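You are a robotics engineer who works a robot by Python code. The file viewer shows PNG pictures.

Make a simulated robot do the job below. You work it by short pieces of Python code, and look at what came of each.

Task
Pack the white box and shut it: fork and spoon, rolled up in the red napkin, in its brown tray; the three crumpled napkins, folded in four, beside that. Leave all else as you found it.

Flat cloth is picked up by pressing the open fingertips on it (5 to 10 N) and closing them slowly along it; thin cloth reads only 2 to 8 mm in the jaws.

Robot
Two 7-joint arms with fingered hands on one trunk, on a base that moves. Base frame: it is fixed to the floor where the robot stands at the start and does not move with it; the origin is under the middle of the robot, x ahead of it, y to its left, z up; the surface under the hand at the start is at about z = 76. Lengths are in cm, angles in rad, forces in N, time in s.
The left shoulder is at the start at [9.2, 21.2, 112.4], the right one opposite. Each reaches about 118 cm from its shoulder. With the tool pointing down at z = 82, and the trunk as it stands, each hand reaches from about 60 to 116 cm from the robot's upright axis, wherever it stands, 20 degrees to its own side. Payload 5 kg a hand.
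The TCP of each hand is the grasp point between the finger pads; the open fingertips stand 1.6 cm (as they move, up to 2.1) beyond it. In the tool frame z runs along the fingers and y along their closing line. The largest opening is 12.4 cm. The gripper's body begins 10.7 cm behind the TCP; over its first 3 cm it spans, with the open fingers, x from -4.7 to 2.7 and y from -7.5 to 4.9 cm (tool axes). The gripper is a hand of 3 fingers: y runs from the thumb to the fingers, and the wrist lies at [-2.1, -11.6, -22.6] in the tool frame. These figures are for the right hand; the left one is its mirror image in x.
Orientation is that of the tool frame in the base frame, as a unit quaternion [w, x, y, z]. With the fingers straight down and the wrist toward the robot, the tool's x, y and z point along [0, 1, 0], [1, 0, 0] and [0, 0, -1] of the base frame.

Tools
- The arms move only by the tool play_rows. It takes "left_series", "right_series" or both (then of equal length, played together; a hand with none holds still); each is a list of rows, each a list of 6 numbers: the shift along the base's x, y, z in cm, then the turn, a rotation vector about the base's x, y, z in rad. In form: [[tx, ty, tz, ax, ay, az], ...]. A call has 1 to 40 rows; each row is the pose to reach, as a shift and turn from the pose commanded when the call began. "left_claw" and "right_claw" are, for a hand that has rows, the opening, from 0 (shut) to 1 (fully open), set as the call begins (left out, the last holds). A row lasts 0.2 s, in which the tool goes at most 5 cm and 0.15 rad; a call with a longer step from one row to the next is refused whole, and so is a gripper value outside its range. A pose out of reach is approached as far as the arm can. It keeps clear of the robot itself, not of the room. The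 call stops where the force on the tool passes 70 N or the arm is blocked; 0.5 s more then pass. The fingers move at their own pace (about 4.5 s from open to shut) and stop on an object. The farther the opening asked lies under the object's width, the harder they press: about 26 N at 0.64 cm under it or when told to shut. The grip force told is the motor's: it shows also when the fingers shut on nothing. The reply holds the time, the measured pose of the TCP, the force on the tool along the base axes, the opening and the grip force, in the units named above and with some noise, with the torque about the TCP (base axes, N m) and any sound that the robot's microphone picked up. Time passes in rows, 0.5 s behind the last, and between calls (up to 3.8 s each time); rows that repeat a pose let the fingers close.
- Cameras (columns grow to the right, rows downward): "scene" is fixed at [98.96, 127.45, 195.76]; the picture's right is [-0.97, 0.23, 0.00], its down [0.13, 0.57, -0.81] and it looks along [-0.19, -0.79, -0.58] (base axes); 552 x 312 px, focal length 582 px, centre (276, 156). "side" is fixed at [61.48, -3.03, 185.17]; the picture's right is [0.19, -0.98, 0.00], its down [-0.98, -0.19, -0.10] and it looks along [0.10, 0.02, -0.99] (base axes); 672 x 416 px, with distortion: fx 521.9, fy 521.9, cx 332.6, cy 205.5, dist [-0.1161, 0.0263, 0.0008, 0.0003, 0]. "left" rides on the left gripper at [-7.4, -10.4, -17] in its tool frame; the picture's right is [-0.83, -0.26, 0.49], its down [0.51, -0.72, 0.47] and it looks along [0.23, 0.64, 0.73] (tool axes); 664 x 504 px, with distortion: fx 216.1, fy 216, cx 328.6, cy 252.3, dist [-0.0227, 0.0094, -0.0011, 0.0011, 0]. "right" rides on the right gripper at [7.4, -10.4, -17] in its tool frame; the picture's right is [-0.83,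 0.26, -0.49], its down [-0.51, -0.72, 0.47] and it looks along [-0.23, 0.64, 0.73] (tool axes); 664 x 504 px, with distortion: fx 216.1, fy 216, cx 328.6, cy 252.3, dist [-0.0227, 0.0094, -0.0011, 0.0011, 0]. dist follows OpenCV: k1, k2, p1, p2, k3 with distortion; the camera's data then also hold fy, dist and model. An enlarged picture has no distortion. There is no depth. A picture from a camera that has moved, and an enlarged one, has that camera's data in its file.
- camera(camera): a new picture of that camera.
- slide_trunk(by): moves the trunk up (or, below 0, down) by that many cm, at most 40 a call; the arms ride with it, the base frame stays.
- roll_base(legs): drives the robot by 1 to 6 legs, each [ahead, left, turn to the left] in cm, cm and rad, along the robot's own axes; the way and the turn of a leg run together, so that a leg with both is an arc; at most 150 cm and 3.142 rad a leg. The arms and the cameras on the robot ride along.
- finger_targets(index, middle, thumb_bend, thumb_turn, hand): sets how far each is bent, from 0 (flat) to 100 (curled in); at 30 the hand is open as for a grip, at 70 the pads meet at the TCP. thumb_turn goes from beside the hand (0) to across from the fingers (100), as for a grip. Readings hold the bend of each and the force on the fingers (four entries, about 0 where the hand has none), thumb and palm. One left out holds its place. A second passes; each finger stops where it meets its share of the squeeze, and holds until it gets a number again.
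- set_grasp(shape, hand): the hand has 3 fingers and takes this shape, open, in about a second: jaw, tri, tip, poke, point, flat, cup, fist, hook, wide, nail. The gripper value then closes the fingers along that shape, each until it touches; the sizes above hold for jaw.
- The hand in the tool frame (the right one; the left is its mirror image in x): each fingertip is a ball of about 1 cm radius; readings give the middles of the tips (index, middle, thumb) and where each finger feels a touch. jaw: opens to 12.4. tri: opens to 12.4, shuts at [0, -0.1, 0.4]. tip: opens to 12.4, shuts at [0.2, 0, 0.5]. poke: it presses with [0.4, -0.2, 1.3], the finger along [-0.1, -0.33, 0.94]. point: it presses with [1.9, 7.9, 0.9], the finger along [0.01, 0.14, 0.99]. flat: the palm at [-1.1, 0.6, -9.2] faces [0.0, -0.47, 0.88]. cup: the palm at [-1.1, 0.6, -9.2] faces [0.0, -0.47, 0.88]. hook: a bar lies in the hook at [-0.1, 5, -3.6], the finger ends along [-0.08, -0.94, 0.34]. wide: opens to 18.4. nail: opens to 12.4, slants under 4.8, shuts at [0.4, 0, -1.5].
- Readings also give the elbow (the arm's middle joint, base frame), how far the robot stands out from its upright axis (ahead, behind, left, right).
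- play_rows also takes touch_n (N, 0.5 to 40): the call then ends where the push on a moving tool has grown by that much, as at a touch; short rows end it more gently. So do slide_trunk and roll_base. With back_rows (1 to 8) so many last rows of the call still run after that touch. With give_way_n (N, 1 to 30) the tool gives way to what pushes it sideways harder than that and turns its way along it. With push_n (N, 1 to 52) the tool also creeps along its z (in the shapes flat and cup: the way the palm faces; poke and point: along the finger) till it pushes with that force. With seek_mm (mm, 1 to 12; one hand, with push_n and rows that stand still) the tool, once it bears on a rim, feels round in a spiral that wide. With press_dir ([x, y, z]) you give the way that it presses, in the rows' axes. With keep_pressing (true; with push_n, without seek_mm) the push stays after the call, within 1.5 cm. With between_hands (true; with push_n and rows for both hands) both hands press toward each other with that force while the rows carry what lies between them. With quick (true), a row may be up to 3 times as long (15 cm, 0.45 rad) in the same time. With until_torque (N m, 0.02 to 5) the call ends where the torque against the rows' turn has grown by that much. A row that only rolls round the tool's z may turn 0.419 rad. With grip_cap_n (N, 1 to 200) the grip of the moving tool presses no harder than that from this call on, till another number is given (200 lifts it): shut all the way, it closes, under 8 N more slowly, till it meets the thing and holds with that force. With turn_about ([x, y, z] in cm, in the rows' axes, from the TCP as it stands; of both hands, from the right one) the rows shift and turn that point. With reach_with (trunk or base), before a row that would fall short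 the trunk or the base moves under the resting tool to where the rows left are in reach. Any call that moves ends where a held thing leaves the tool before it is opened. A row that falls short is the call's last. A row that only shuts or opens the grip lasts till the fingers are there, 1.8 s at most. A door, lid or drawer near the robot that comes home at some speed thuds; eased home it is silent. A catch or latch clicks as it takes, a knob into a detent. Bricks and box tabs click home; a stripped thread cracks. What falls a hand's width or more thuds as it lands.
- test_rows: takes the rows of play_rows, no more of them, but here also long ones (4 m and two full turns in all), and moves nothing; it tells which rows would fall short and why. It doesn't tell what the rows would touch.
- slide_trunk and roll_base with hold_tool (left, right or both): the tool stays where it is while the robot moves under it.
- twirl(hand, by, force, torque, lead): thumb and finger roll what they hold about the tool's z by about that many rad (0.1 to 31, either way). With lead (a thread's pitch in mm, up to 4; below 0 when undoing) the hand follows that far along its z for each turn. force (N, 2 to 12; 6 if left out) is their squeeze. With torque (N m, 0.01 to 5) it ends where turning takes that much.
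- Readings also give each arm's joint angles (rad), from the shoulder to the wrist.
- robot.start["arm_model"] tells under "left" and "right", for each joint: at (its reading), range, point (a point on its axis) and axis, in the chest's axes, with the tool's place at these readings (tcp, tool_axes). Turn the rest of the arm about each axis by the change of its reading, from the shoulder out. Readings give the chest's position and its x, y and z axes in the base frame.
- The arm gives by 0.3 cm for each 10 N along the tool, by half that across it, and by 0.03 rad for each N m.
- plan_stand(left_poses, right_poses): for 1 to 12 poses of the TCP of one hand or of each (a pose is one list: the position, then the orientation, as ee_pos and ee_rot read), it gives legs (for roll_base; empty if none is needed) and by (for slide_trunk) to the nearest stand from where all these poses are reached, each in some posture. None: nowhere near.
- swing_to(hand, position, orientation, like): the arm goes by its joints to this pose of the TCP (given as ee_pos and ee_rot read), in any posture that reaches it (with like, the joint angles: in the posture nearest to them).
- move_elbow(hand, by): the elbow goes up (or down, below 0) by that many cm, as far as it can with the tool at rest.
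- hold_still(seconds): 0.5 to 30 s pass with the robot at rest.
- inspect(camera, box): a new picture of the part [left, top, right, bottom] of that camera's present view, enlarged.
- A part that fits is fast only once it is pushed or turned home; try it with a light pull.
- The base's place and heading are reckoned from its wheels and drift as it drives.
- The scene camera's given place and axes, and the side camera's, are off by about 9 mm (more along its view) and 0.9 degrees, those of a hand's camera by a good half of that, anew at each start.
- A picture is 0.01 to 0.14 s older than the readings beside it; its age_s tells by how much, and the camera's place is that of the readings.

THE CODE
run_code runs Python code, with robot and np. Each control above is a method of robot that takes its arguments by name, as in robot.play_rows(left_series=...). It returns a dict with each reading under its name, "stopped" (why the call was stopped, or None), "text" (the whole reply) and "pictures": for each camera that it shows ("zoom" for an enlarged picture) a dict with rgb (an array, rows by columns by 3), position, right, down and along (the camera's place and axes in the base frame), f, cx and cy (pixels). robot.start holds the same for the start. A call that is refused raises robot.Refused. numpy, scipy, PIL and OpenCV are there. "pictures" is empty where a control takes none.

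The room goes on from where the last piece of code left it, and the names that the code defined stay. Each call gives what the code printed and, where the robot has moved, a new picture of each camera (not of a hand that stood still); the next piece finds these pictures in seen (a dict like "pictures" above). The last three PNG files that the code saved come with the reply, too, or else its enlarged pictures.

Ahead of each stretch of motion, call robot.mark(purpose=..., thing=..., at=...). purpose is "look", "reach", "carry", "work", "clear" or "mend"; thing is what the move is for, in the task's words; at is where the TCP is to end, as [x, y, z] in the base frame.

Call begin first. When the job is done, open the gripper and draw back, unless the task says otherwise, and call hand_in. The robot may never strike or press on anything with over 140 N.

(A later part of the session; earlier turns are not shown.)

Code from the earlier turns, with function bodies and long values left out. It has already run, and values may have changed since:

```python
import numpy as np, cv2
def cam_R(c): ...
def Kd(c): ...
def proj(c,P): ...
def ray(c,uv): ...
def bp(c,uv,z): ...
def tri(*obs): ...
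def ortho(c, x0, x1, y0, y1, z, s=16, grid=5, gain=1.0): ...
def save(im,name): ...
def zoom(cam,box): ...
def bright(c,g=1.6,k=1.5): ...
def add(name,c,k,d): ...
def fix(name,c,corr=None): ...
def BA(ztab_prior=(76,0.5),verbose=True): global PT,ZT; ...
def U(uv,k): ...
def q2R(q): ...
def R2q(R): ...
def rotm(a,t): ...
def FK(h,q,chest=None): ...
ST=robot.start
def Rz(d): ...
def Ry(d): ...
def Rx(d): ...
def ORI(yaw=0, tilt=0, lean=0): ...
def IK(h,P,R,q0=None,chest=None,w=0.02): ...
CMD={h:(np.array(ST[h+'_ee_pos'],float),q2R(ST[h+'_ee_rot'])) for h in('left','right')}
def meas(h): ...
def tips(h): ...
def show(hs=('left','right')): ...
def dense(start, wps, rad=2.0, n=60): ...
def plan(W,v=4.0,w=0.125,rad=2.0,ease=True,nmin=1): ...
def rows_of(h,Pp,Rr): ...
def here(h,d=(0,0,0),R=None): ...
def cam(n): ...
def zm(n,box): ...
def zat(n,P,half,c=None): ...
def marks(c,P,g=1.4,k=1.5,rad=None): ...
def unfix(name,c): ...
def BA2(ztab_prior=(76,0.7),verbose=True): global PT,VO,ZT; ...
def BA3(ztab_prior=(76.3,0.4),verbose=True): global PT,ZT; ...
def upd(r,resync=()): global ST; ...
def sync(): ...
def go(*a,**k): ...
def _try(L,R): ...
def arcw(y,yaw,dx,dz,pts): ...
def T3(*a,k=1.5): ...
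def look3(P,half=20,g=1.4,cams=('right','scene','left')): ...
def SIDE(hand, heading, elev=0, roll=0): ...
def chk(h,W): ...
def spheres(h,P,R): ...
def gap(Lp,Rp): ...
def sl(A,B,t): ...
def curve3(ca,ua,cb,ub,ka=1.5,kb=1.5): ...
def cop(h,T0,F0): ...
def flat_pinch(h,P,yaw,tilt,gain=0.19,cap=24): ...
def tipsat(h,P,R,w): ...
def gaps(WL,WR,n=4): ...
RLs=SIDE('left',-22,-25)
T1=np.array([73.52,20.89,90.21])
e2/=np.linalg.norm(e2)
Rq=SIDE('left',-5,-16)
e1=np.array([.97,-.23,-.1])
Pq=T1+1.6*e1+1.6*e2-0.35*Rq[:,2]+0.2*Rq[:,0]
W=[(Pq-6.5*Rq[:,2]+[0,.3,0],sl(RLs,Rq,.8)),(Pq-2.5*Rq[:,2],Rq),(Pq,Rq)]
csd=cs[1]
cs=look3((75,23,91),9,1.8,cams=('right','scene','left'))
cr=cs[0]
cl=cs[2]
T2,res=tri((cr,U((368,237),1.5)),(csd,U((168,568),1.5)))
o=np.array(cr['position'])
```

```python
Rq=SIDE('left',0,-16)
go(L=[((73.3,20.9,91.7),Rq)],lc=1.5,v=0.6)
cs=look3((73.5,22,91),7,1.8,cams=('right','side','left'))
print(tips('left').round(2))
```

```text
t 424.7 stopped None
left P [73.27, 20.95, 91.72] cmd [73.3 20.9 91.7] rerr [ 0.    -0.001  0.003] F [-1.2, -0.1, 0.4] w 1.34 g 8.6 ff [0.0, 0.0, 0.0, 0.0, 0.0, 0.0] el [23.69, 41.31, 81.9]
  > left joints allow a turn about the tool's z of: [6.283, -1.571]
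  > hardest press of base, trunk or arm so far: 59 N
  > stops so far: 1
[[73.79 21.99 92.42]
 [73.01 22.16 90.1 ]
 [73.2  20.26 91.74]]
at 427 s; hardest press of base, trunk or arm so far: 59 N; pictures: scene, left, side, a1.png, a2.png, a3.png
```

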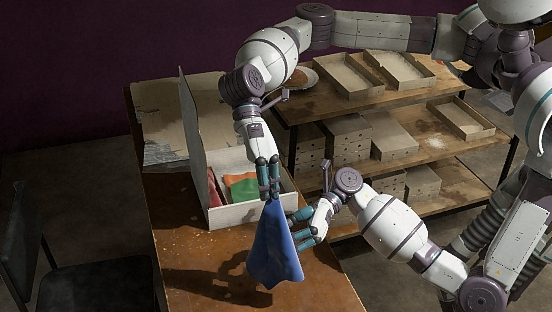

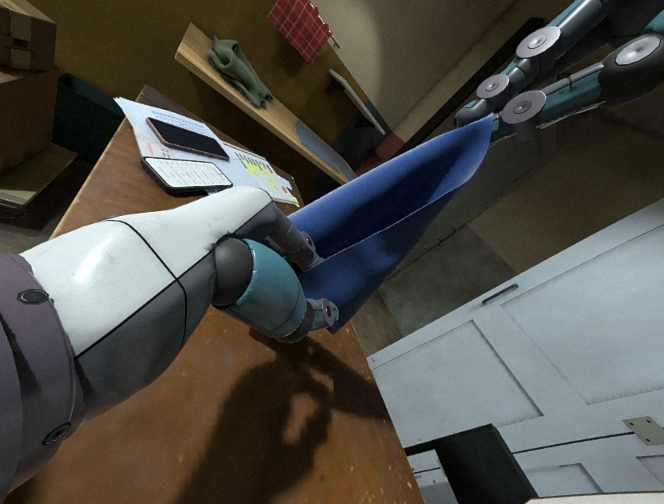

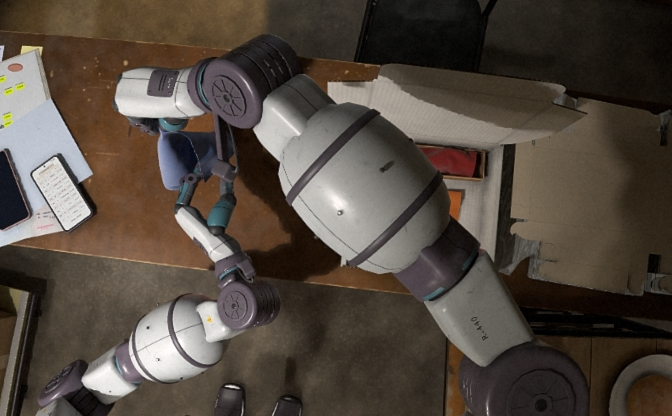

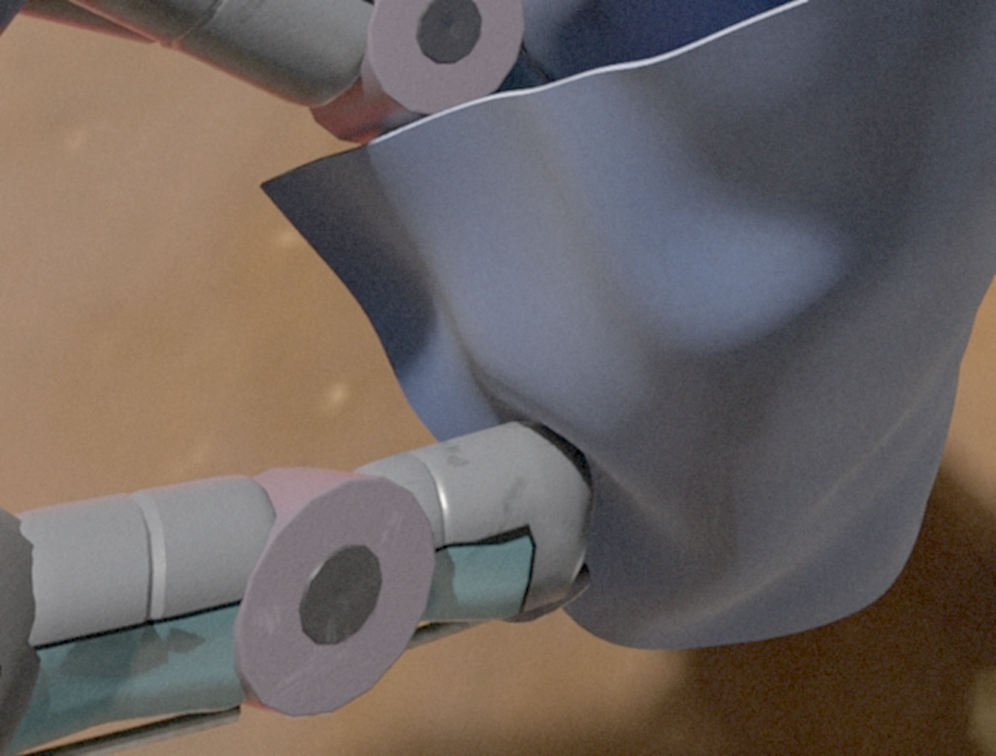

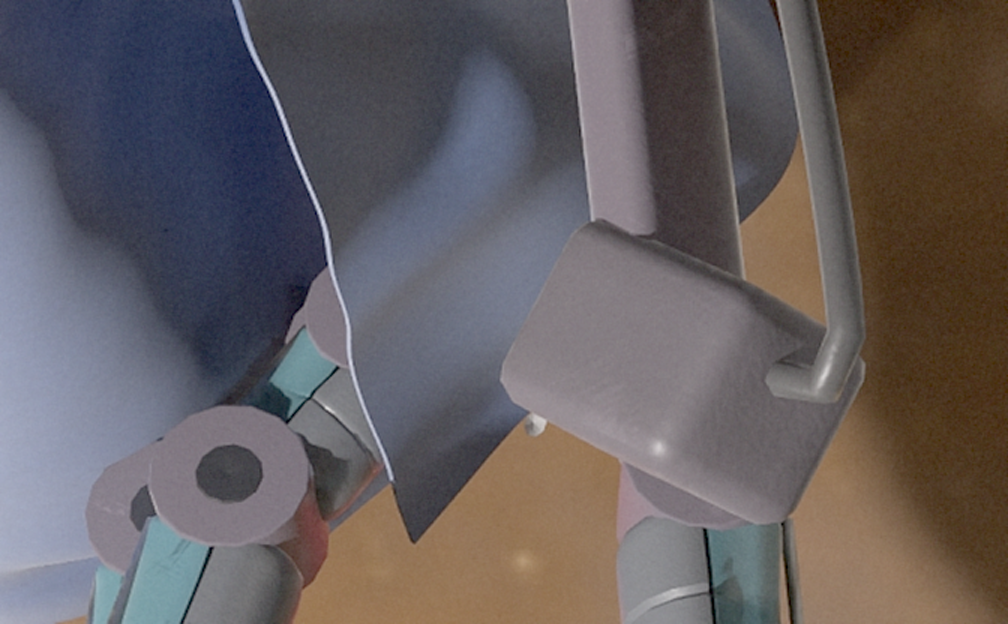

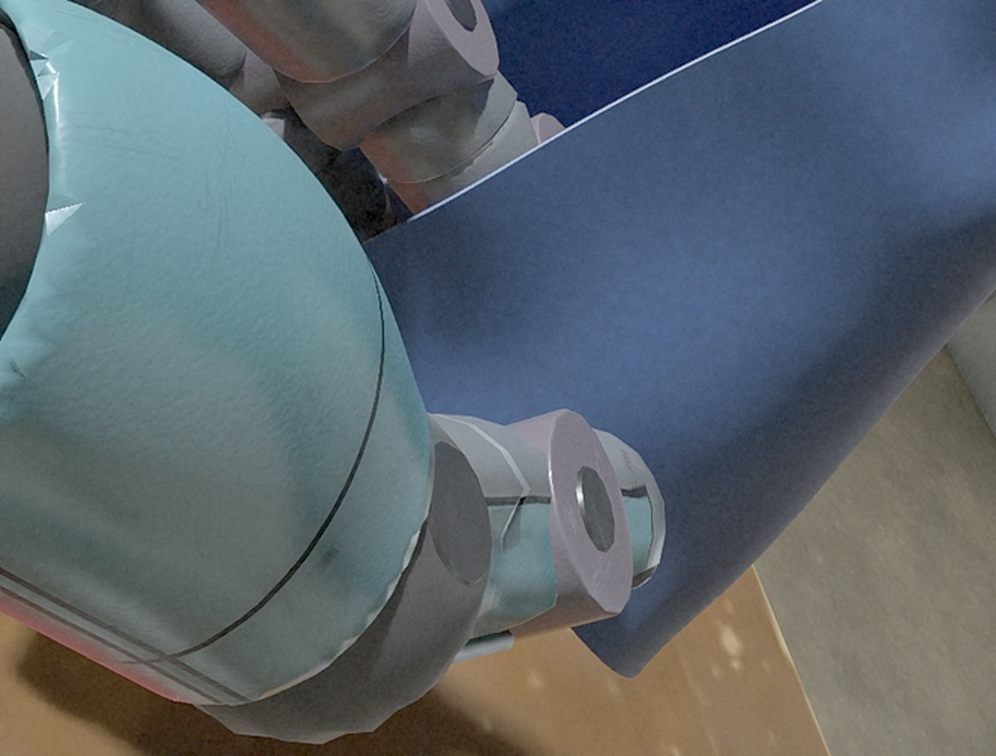

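```python
cr,csd,cl=cs
print(ST['text'][:1500])
T3_,res=tri((cr,U((261,185),1.5)),(csd,U((414,543),1.5)));print(T3_,res)
print('vert');curve3(cr,[(261,185),(370,144),(440,113),(520,92),(640,64)],cl,[(300,275),(365,242),(410,220),(540,147),(680,70),(822,0)])
o=np.array(cr['position'])
for u in [(261,185),(320,255),(365,315),(400,385),(440,440),(565,610),(620,645),(750,640),(890,590)]:
    d=ray(cr,U(u,1.5))[0];t=(90.0-o[2])/d[2];P=o+t*d;print(u,P.round(2))
```

```text
t: 424.7
left_ee_pos: [73.27, 20.95, 91.72]
left_ee_rot: [0.602, -0.001, 0.798, 0.001]
left_contact_force: [-1.2, -0.1, 0.4]
left_wrist_torque: [-0.01, 0.02, -0.05]
left_width: 1.34
left_grip_force: 8.6
left_shape: jaw
left_bend: [70.0, 70.0, 67.0, 100.0]
left_finger forces: [0.0, 0.0, 0.0, 0.0, 0.0, 0.0]
left_fingertips: [[-0.82, 1.04, 0.31], [1.63, 1.21, 0.2], [0.0, -0.69, -0.07]]
left_joint angles: [0.757, 0.229, -0.782, 1.925, -0.951, -1.648, 2.583]
left_elbow: [23.69, 41.31, 81.9]
right_ee_pos: [76.05, 26.02, 112.05]
right_ee_rot: [-0.037, 0.031, 0.991, 0.125]
right_contact_force: [0.1, -0.1, -0.1]
right_wrist_torque: [0.03, 0.01, -0.01]
right_width: 0.0
right_grip_force: 21.8
right_shape: jaw
right_bend: [70.0, 71.0, 70.0, 100.0]
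right_finger forces: [0.1, 0.0, 0.1, 0.1, 0.1, 0.0]
right_fingertips: [[1.11, 0.29, 0.52], [-1.39, 0.25, 0.51], [-0.17, -0.81, 0.44]]
right_joint angles: [2.054, 0.426, -1.529, 1.417, 2.176, -0.916, -0.67]
right_elbow: [51.8, -25.91, 127.9]
left joints allow a turn about the tool's z of: [6.283, -1.571]
trunk travel left (down, up): [-45.2, 11.1]
robot x, y, heading: [0.24, 11.79, 0.007]
stands out: [86.0, 26.0, 38.0, 46.0]
chest position: [4.89, 11.76, 126.82]
chest axes: [[0.9032, 0.0011, -0.4293], [-0.0012, 1.0, 0.0002], [0.4293, 0.0003, 0.9032]]
hardest press of base, trunk or arm so far: 59 N
stops so far: 1
[ 69.24  20.19 100.79] [array([-10.9,  11.1]), array([-8.2, -5.8])]
vert
(261, 185) [69.5  20.99 97.77] [680.  70.] 24.7
(370, 144) [70.44 21.88 97.24] [680.  70.] 24.1
(440, 113) [71.09 22.53 96.88] [680.  70.] 25.2
(520, 92) [71.93 23.25 96.42] [680.  70.] 21.9
(640, 64) [73.31 24.42 95.65] [680.  70.] 15.9
(261, 185) [69.17 23.79 90.  ]
(320, 255) [70.38 23.16 90.  ]
(365, 315) [71.33 22.6  90.  ]
(400, 385) [72.19 21.9  90.  ]
(440, 440) [73.02 21.41 90.  ]
(565, 610) [75.51 19.92 90.  ]
(620, 645) [76.41 19.69 90.  ]
(750, 640) [78.2 20.1 90. ]
(890, 590) [80.09 21.07 90.  ]
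at 427 s; hardest press of base, trunk or arm so far: 59 N; pictures: none, as the robot has not moved
```

```python
robot.mark(purpose='mend',thing='blue napkin second corner (regrip nearer the corner)',at=[74.5,19.3,91.6])
Rq=SIDE('left',7,-16)
go(L=[((74.5,19.3,91.6),Rq)],lc=3.0,v=0.55)
cs=look3((74,21,91),7,1.8,cams=('right','side','left'))
print(tips('left').round(2))
```

```text
t 427.9 stopped None
left P [74.5, 19.28, 91.57] cmd [74.5 19.3 91.6] rerr [ 0.002  0.004 -0.005] F [-1.5, -0.1, 0.1] w 2.78 g 0.1 ff [0.1, 0.1, 0.0, 0.0, 0.0, 0.1] el [25.67, 36.59, 82.0]
  > left joints allow a turn about the tool's z of: [6.283, -1.222]
  > hardest press of base, trunk or arm so far: 59 N
  > stops so far: 1
[[74.94 21.73 92.18]
 [74.19 21.79 89.88]
 [75.24 16.79 91.49]]
at 430 s; hardest press of base, trunk or arm so far: 59 N; pictures: scene, left, side, a1.png, a2.png, a3.png
```

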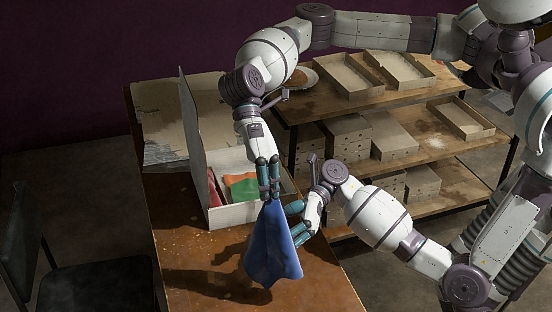

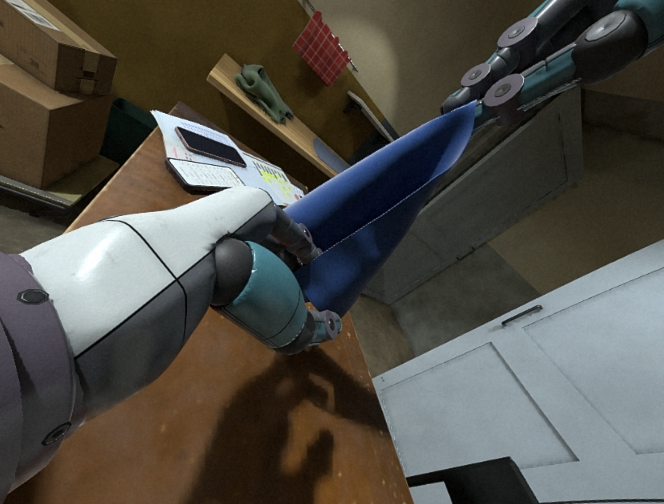

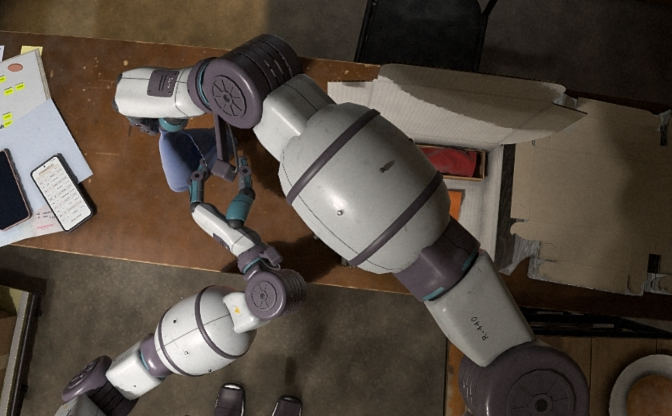

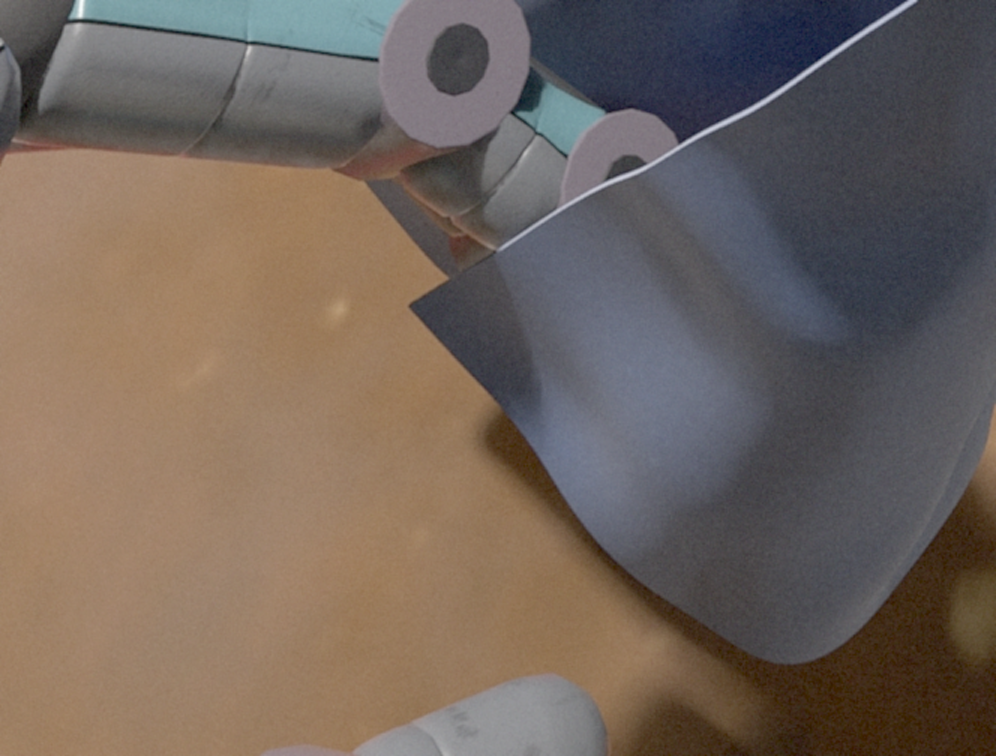

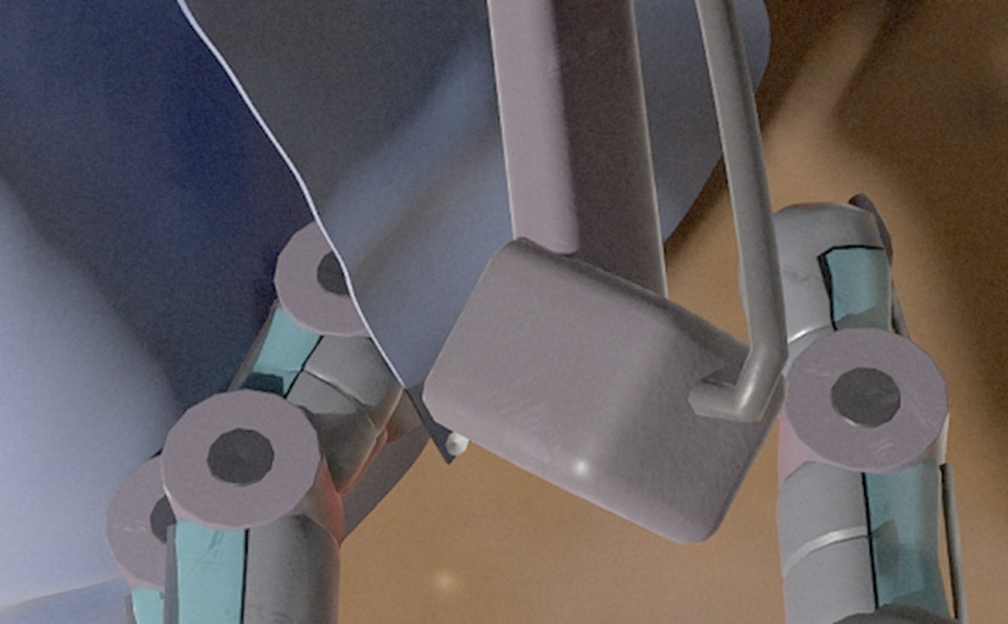

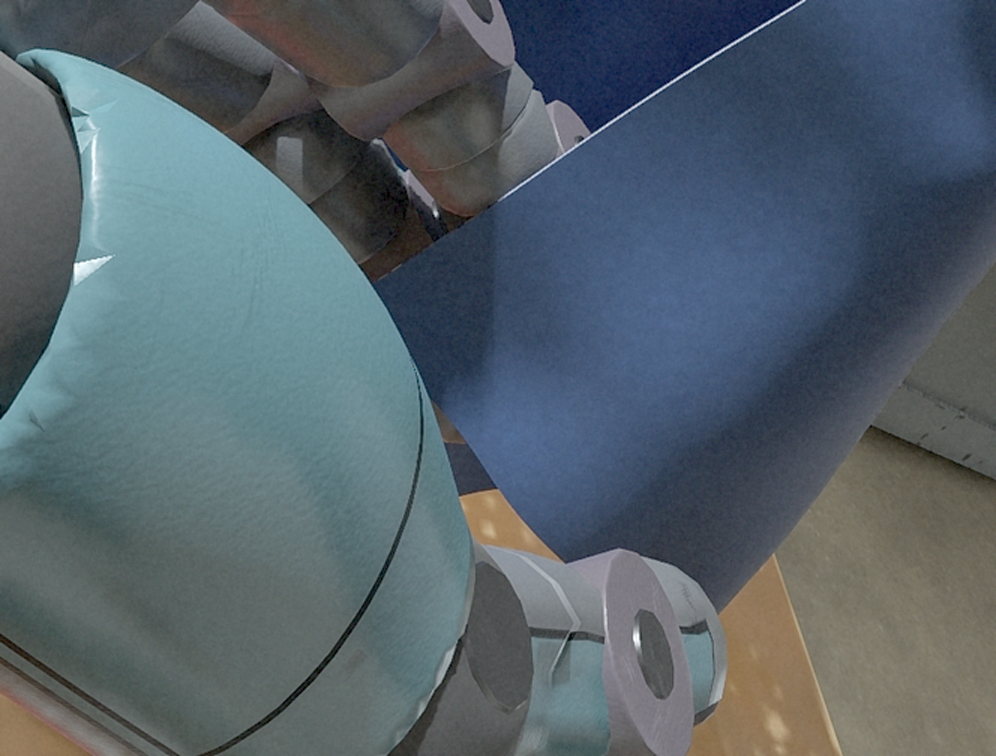

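```python
cr,csd,cl=cs
o=np.array(cr['position'])
for u in [(410,305),(460,355),(520,430),(580,525),(640,585),(780,663)]:
    d=ray(cr,U(u,1.5))[0];t=(90.1-o[2])/d[2];P=o+t*d;print(u,P.round(2),((proj(cl,P)[0]+.5)*1.5).round())
print('vert');curve3(cr,[(410,305),(497,250),(560,210),(650,165),(760,105)],cl,[(300,325),(375,282),(500,200),(590,135),(700,65),(805,0)])
print('side T',bp(csd,U((450,463),1.5),90.1))
```

```text
(410, 305) [72.36 21.86 90.1 ] [369. 331.]
(460, 355) [73.32 21.43 90.1 ] [426. 376.]
(520, 430) [74.54 20.76 90.1 ] [497. 439.]
(580, 525) [75.83 19.87 90.1 ] [572. 514.]
(640, 585) [76.94 19.39 90.1 ] [633. 561.]
(780, 663) [79.27 18.92 90.1 ] [748. 624.]
vert
(410, 305) [71.61 19.64 98.81] [805.   0.] 7.4
(497, 250) [72.32 20.48 98.47] [805.   0.] 8.1
(560, 210) [72.87 21.14 98.2 ] [805.   0.] 8.6
(650, 165) [73.74 22.07 97.81] [805.   0.] 12.8
(760, 105) [74.92 23.38 97.26] [805.   0.] 16.3
side T [[71.86797863 21.63056223 90.1       ]]
at 430 s; hardest press of base, trunk or arm so far: 59 N; pictures: none, as the robot has not moved
```

```python
Rq=SIDE('left',4,-16)
go(L=[((73.2,20.4,91.55),Rq)],v=0.9,quiet=True)
a=zat('right',(74,21,91),7);save(bright(a,1.8,1.5),'a1.png')
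o=np.array(a['position']);print(tips('left').round(2))
b=zat('side',(74,21,91),7);save(bright(b,1.8,1.5),'a2.png')
```

```text
[[73.72 22.84 92.08]
 [72.97 22.94 89.79]
 [73.78 17.9  91.4 ]]
at 436 s; hardest press of base, trunk or arm so far: 59 N; pictures: scene, left, side, a1.png, a2.png
```

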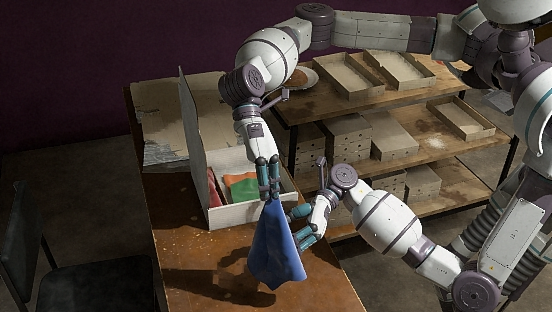

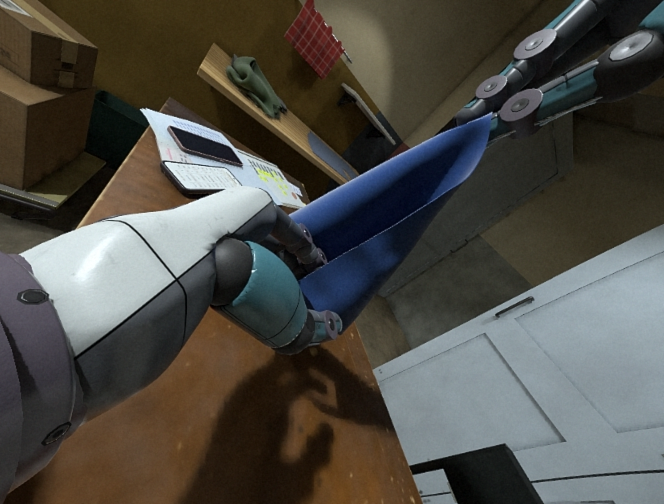

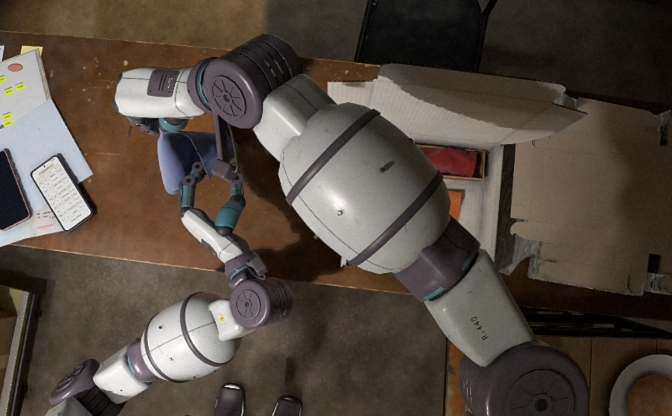

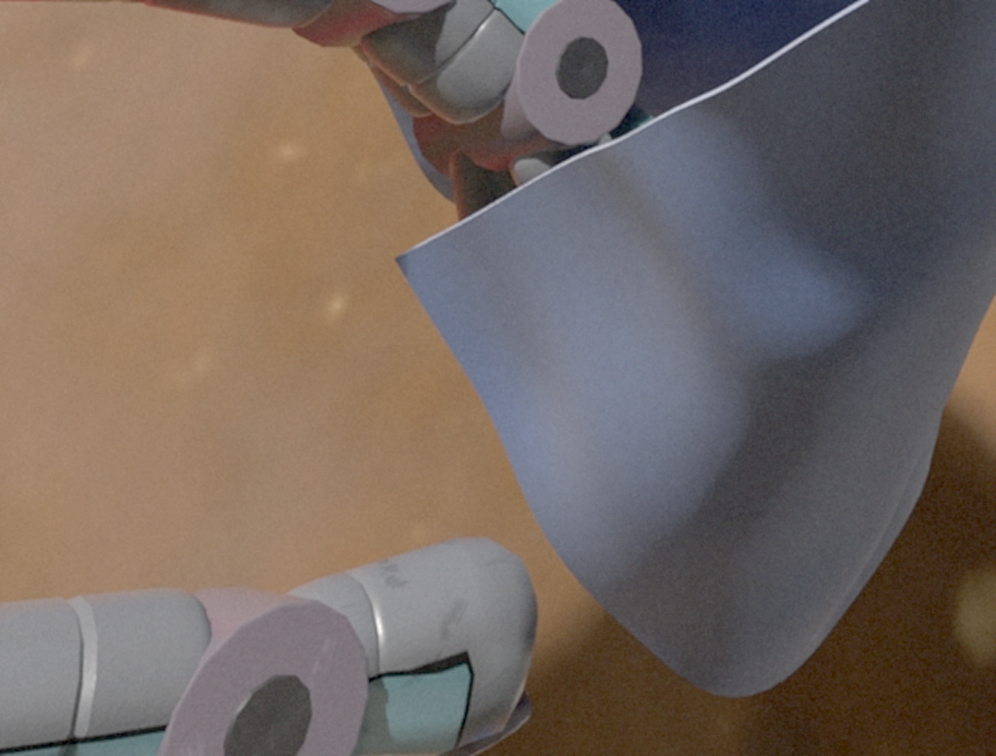

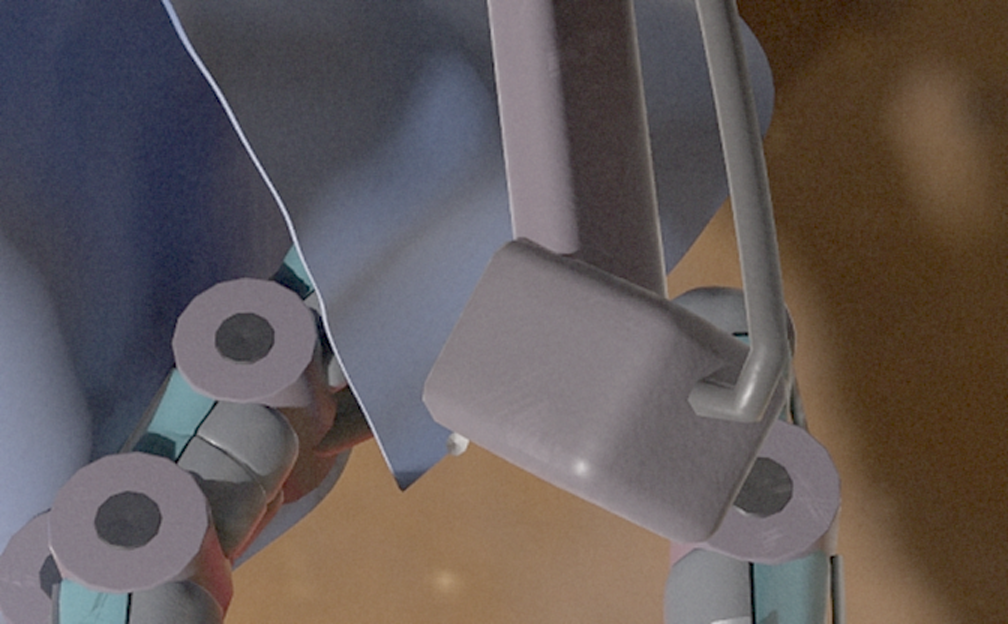

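```python
go(L=[here('left')],lc=0,nmin=1,hold=3,grip_cap_n=22)
cs=look3((73.5,21,91),6,1.8,cams=('right','side','left'))
```

```text
t 438.4 stopped None
left P [73.17, 20.43, 91.48] cmd [73.2  20.4  91.55] rerr [ 0.001  0.006 -0.001] F [-1.5, 0.0, 0.3] w 0.0 g 22.0 ff [0.0, 0.0, 0.0, 0.1, 0.0, 0.0] el [24.3, 39.11, 81.69]
  > left joints allow a turn about the tool's z of: [6.283, -1.396]
  > hardest press of base, trunk or arm so far: 59 N
  > stops so far: 1
at 440 s; hardest press of base, trunk or arm so far: 59 N; pictures: scene, left, side, a1.png, a2.png, a3.png
```

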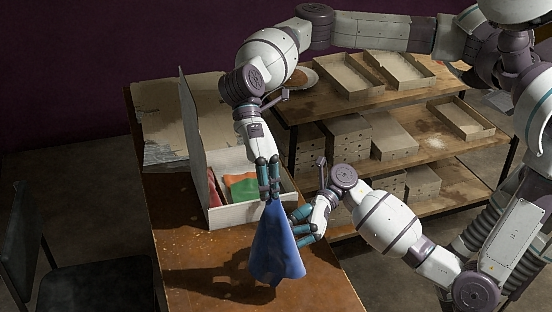

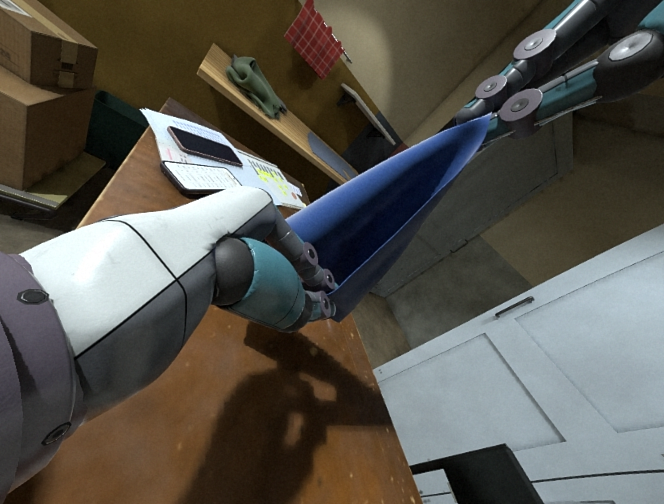

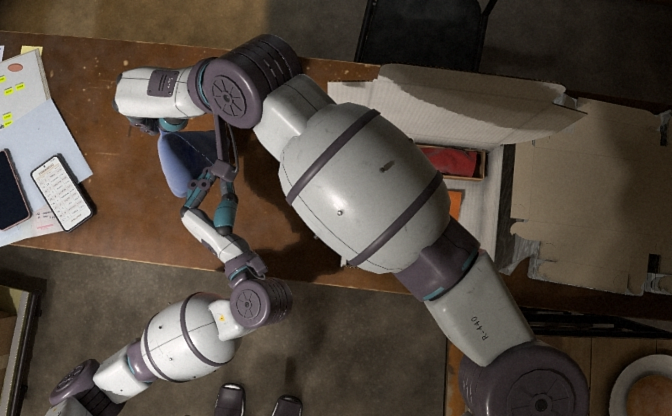

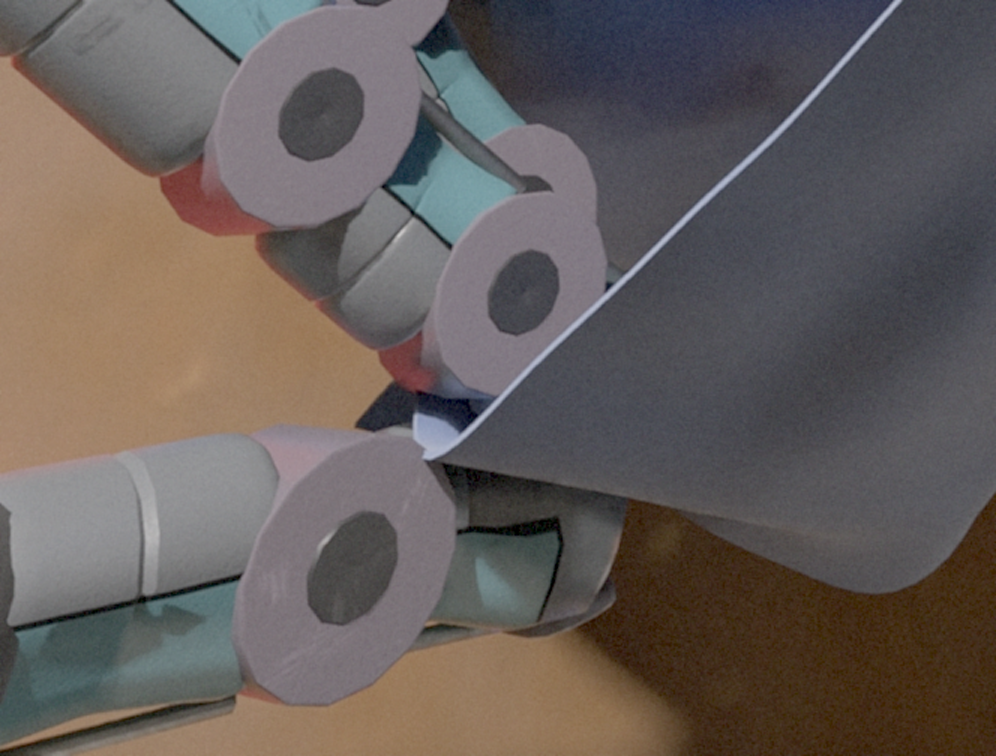

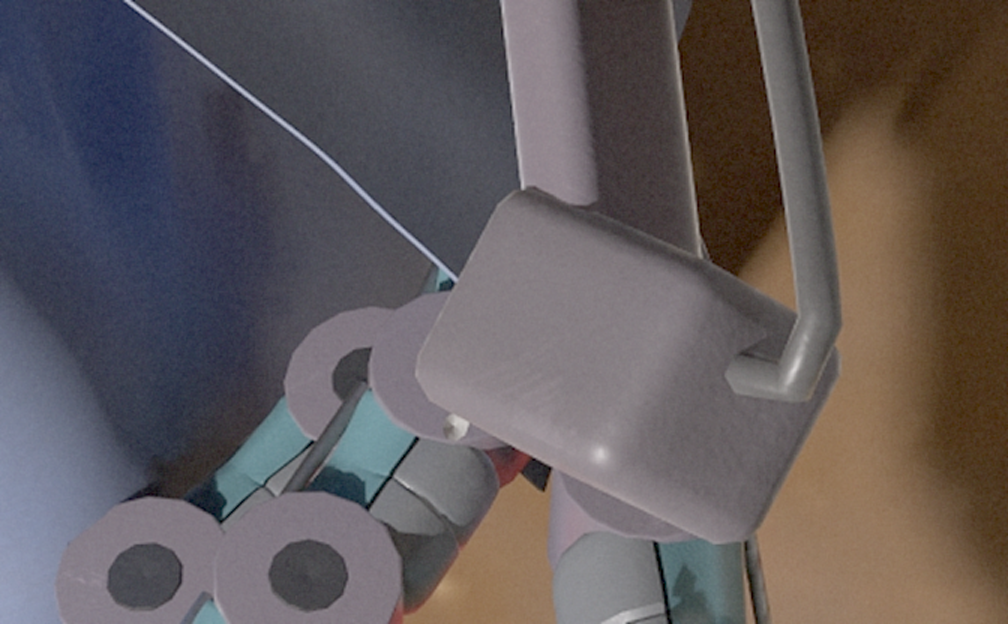

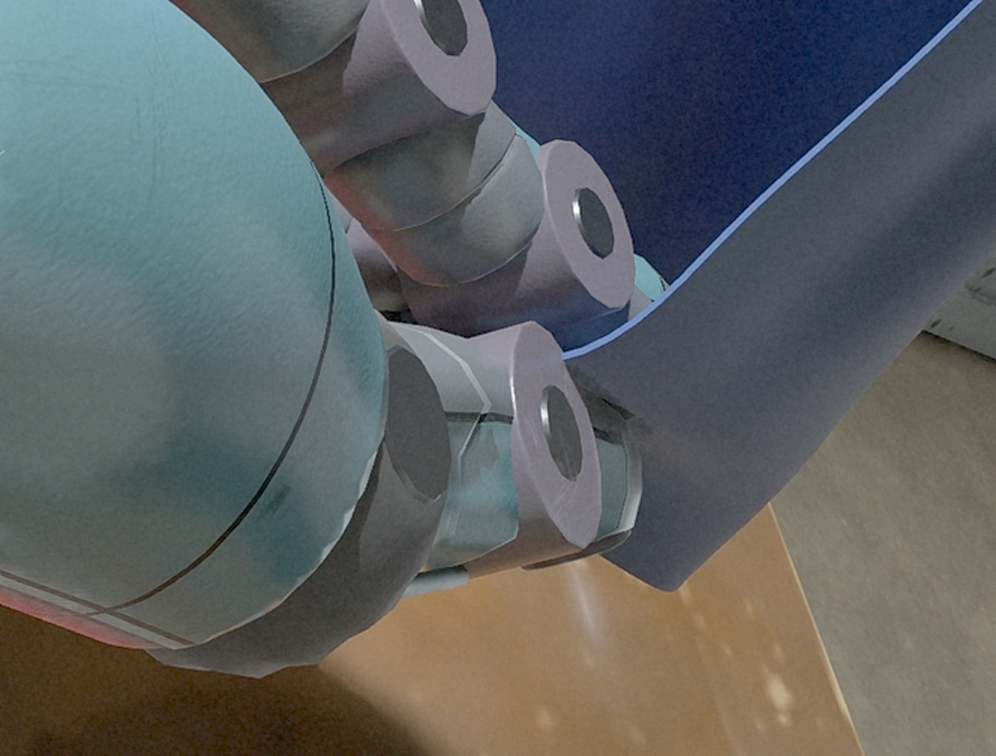

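```python
PR0,RR0=CMD['right'];PL0,RL0=CMD['left']
PRf=np.array([66,15,104.5]);RRf=ORI(14,15);RLf=ORI(-10,15)
ts=np.linspace(0,1,9)[1:]
d0=PL0-PR0
az=np.interp(ts,[0,.25,.5,.75,1],[243,190,145,110,90]);el=np.interp(ts,[0,.25,.5,.75,1],[-73,-57,-38,-17,0]);rr=np.interp(ts,[0,.125,.8,1],[21.4,20.2,20,20.6])
WL=[];WR=[]
for t,a_,e_,r_ in zip(ts,az,el,rr):
    pr=PR0+(PRf-PR0)*np.array([t**1.5,t,t]);a_,e_=np.radians([a_,e_])
    pl=pr+r_*np.array([np.cos(e_)*np.cos(a_),np.cos(e_)*np.sin(a_),np.sin(e_)])
    WR.append((pr,sl(RR0,RRf,t**1.2)));WL.append((pl,sl(RL0,RLf,t)))
print(gaps(WL,WR,1));chk('left',WL);chk('right',WR);go(L=WL,R=WR,test=True)
```

```text
[(15.4, 20.2), (15.5, 20.2), (15.9, 20.1), (16.2, 20.1), (15.5, 20.1), (12.3, 20.0), (9.4, 20.2), (6.9, 20.6)]
left [68.8 19.6 92.7] [ 0.74  0.29 -0.86  2.05 -0.95 -1.69  2.38] 0.0 [[22.0, 44.0, 82.0], [46.0, 10.0, 97.0]]
left [64.  21.4 93.2] [ 0.7   0.45 -0.9   2.24 -0.86 -1.67  2.2 ] 0.0 [[20.0, 51.0, 84.0], [40.0, 15.0, 99.0]]
left [60.5 24.8 94.3] [ 0.69  0.64 -0.89  2.4  -0.69 -1.61  2.05] 0.0 [[19.0, 59.0, 88.0], [36.0, 21.0, 101.0]]
left [59.5 29.6 95.9] [ 0.65  0.84 -0.74  2.5  -0.45 -1.47  1.88] 0.0 [[16.0, 67.0, 93.0], [36.0, 29.0, 105.0]]
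left [60.3 33.2 98. ] [ 1.04  1.17 -1.04  2.51 -0.14 -1.36  1.95] 0.36 [[20.0, 76.0, 109.0], [38.0, 35.0, 109.0]]
left [ 63.   35.7 100.5] [ 1.18  1.26 -1.    2.46  0.17 -1.17  1.67] 0.0 [[20.0, 78.0, 114.0], [42.0, 39.0, 114.0]]
left [ 64.4  36.1 102.4] [ 1.32  1.27 -1.    2.4   0.46 -1.11  1.33] 0.0 [[21.0, 78.0, 116.0], [45.0, 41.0, 119.0]]
left [ 66.   35.6 104.5] [ 1.46  1.21 -1.01  2.31  0.73 -1.15  0.97] 0.0 [[25.0, 77.0, 117.0], [50.0, 41.0, 123.0]]
right [ 75.6  24.6 111.1] [ 2.08  0.48 -1.58  1.51  2.11 -0.81 -0.54] 0.0 [[51.0, -28.0, 129.0], [76.0, 8.0, 130.0]]
right [ 74.8  23.3 110.1] [ 2.13  0.54 -1.67  1.63  1.98 -0.68 -0.32] 0.0 [[49.0, -31.0, 131.0], [73.0, 6.0, 129.0]]
right [ 73.7  21.9 109.2] [ 2.2   0.59 -1.77  1.75  1.75 -0.56  0.02] 0.0 [[48.0, -33.0, 133.0], [69.0, 6.0, 128.0]]
right [ 72.5  20.5 108.2] [ 2.2   0.63 -1.78  1.87  1.38 -0.58  0.46] 0.0 [[47.0, -35.0, 133.0], [65.0, 5.0, 127.0]]
right [ 71.1  19.1 107.3] [ 2.15  0.67 -1.73  1.98  1.06 -0.72  0.82] 0.0 [[46.0, -36.0, 131.0], [61.0, 5.0, 126.0]]
right [ 69.5  17.8 106.4] [ 2.11  0.68 -1.69  2.08  0.85 -0.9   1.09] 0.0 [[46.0, -37.0, 129.0], [57.0, 6.0, 125.0]]
right [ 67.8  16.4 105.4] [ 2.09  0.67 -1.69  2.16  0.72 -1.11  1.31] 0.0 [[46.0, -36.0, 128.0], [53.0, 7.0, 124.0]]
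right [ 66.   15.  104.5] [ 2.07  0.64 -1.69  2.23  0.64 -1.33  1.51] 0.0 [[47.0, -35.0, 128.0], [50.0, 9.0, 123.0]]
17 rows: left hand would fall short: row 10 (row 10: joint 4 at its end (1 is at the shoulder); short by 1.1 cm and 0.07 rad; another posture of the arm reaches the last pose; with reach_with the robot looks for a place from which the rows are in reach)
left fingertips at the last pose, as now bent (base frame): [[66.2, 34.6, 104.0], [66.7, 37.0, 104.1], [65.4, 35.8, 103.9]]
right fingertips at the last pose, as now bent (base frame): [[66.1, 16.1, 104.1], [66.7, 13.7, 104.1], [65.3, 14.7, 103.9]]
at 444 s; hardest press of base, trunk or arm so far: 59 N; pictures: scene, side
```

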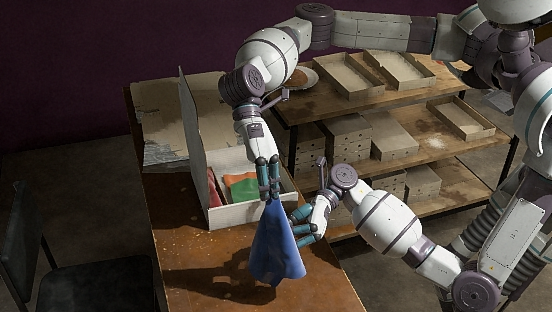

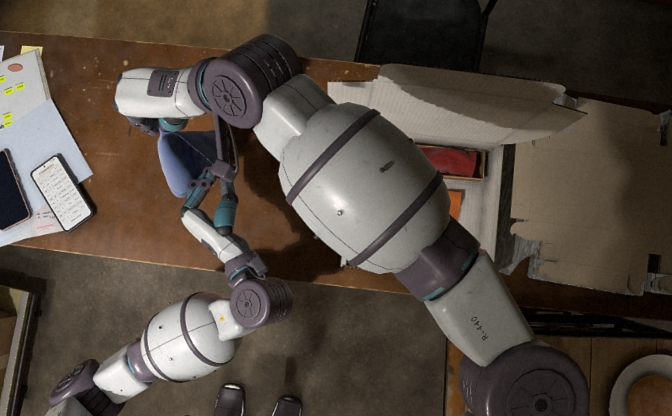

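```python
az=np.interp(ts,[0,.25,.5,.75,1],[243,178,130,104,90]);el=np.interp(ts,[0,.25,.5,.75,1],[-73,-61,-41,-19,0])
WL=[];WR=[]
for t,a_,e_,r_ in zip(ts,az,el,rr):
    pr=PR0+(PRf-PR0)*np.array([t**2.2,t,t]);a_,e_=np.radians([a_,e_])
    pl=pr+r_*np.array([np.cos(e_)*np.cos(a_),np.cos(e_)*np.sin(a_),np.sin(e_)])
    WR.append((pr,sl(RR0,RRf,t**1.1)));WL.append((pl,sl(RL0,RLf,t)))
print(gaps(WL,WR,1),[p.round(1).tolist() for p,_ in WL])
import io,contextlib
def ok(**k):
    b=io.StringIO()
    with contextlib.redirect_stdout(b): go(test=True,**k)
    s=b.getvalue();print(s.split('\n')[0]);return 'every row is in reach' in s
if ok(L=WL,R=WR):
    robot.mark(purpose='work',thing='blue napkin (spread by two corners)',at=[66,35.6,104.5])
    go(L=WL,R=WR,v=3,w=0.12,rad=1.5)
    cs=look3((66,25,93),20,1.6,cams=('right','scene','left'))
```

```text
[(15.6, 20.2), (15.8, 20.2), (16.1, 20.1), (16.4, 20.1), (14.9, 20.1), (11.9, 20.0), (9.2, 20.2), (6.9, 20.6)] [[69.2, 20.6, 92.5], [65.8, 23.6, 92.5], [63.5, 27.4, 93.5], [64.1, 32.1, 95.1], [64.6, 34.6, 97.3], [66.1, 36.1, 99.9], [66.1, 36.2, 102.1], [66.0, 35.6, 104.5]]
17 rows: every row is in reach
t 452.3 stopped None
left P [65.99, 35.61, 104.43] cmd [ 66.   35.6 104.5] rerr [ 0.007  0.002 -0.007] F [0.1, 0.2, -0.3] w 0.0 g 22.2 ff [0.0, 0.0, 0.0, 0.0, 0.0, 0.0] el [24.4, 75.7, 113.39]
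right P [66.01, 14.97, 104.55] cmd [ 66.   15.  104.5] rerr [-0.002 -0.     0.003] F [-0.1, 0.0, 0.0] w 0.0 g 22.0 ff [0.0, 0.0, 0.0, 0.0, 0.0, 0.1] el [47.01, -34.21, 133.99]
  > left joints allow a turn about the tool's z of: [4.014, -1.92]
  > right joints allow a turn about the tool's z of: [1.571, -1.047]
  > hardest press of base, trunk or arm so far: 59 N
  > stops so far: 1
at 453 s; hardest press of base, trunk or arm so far: 59 N; pictures: scene, right, left, side, a1.png, a2.png, a3.png
```

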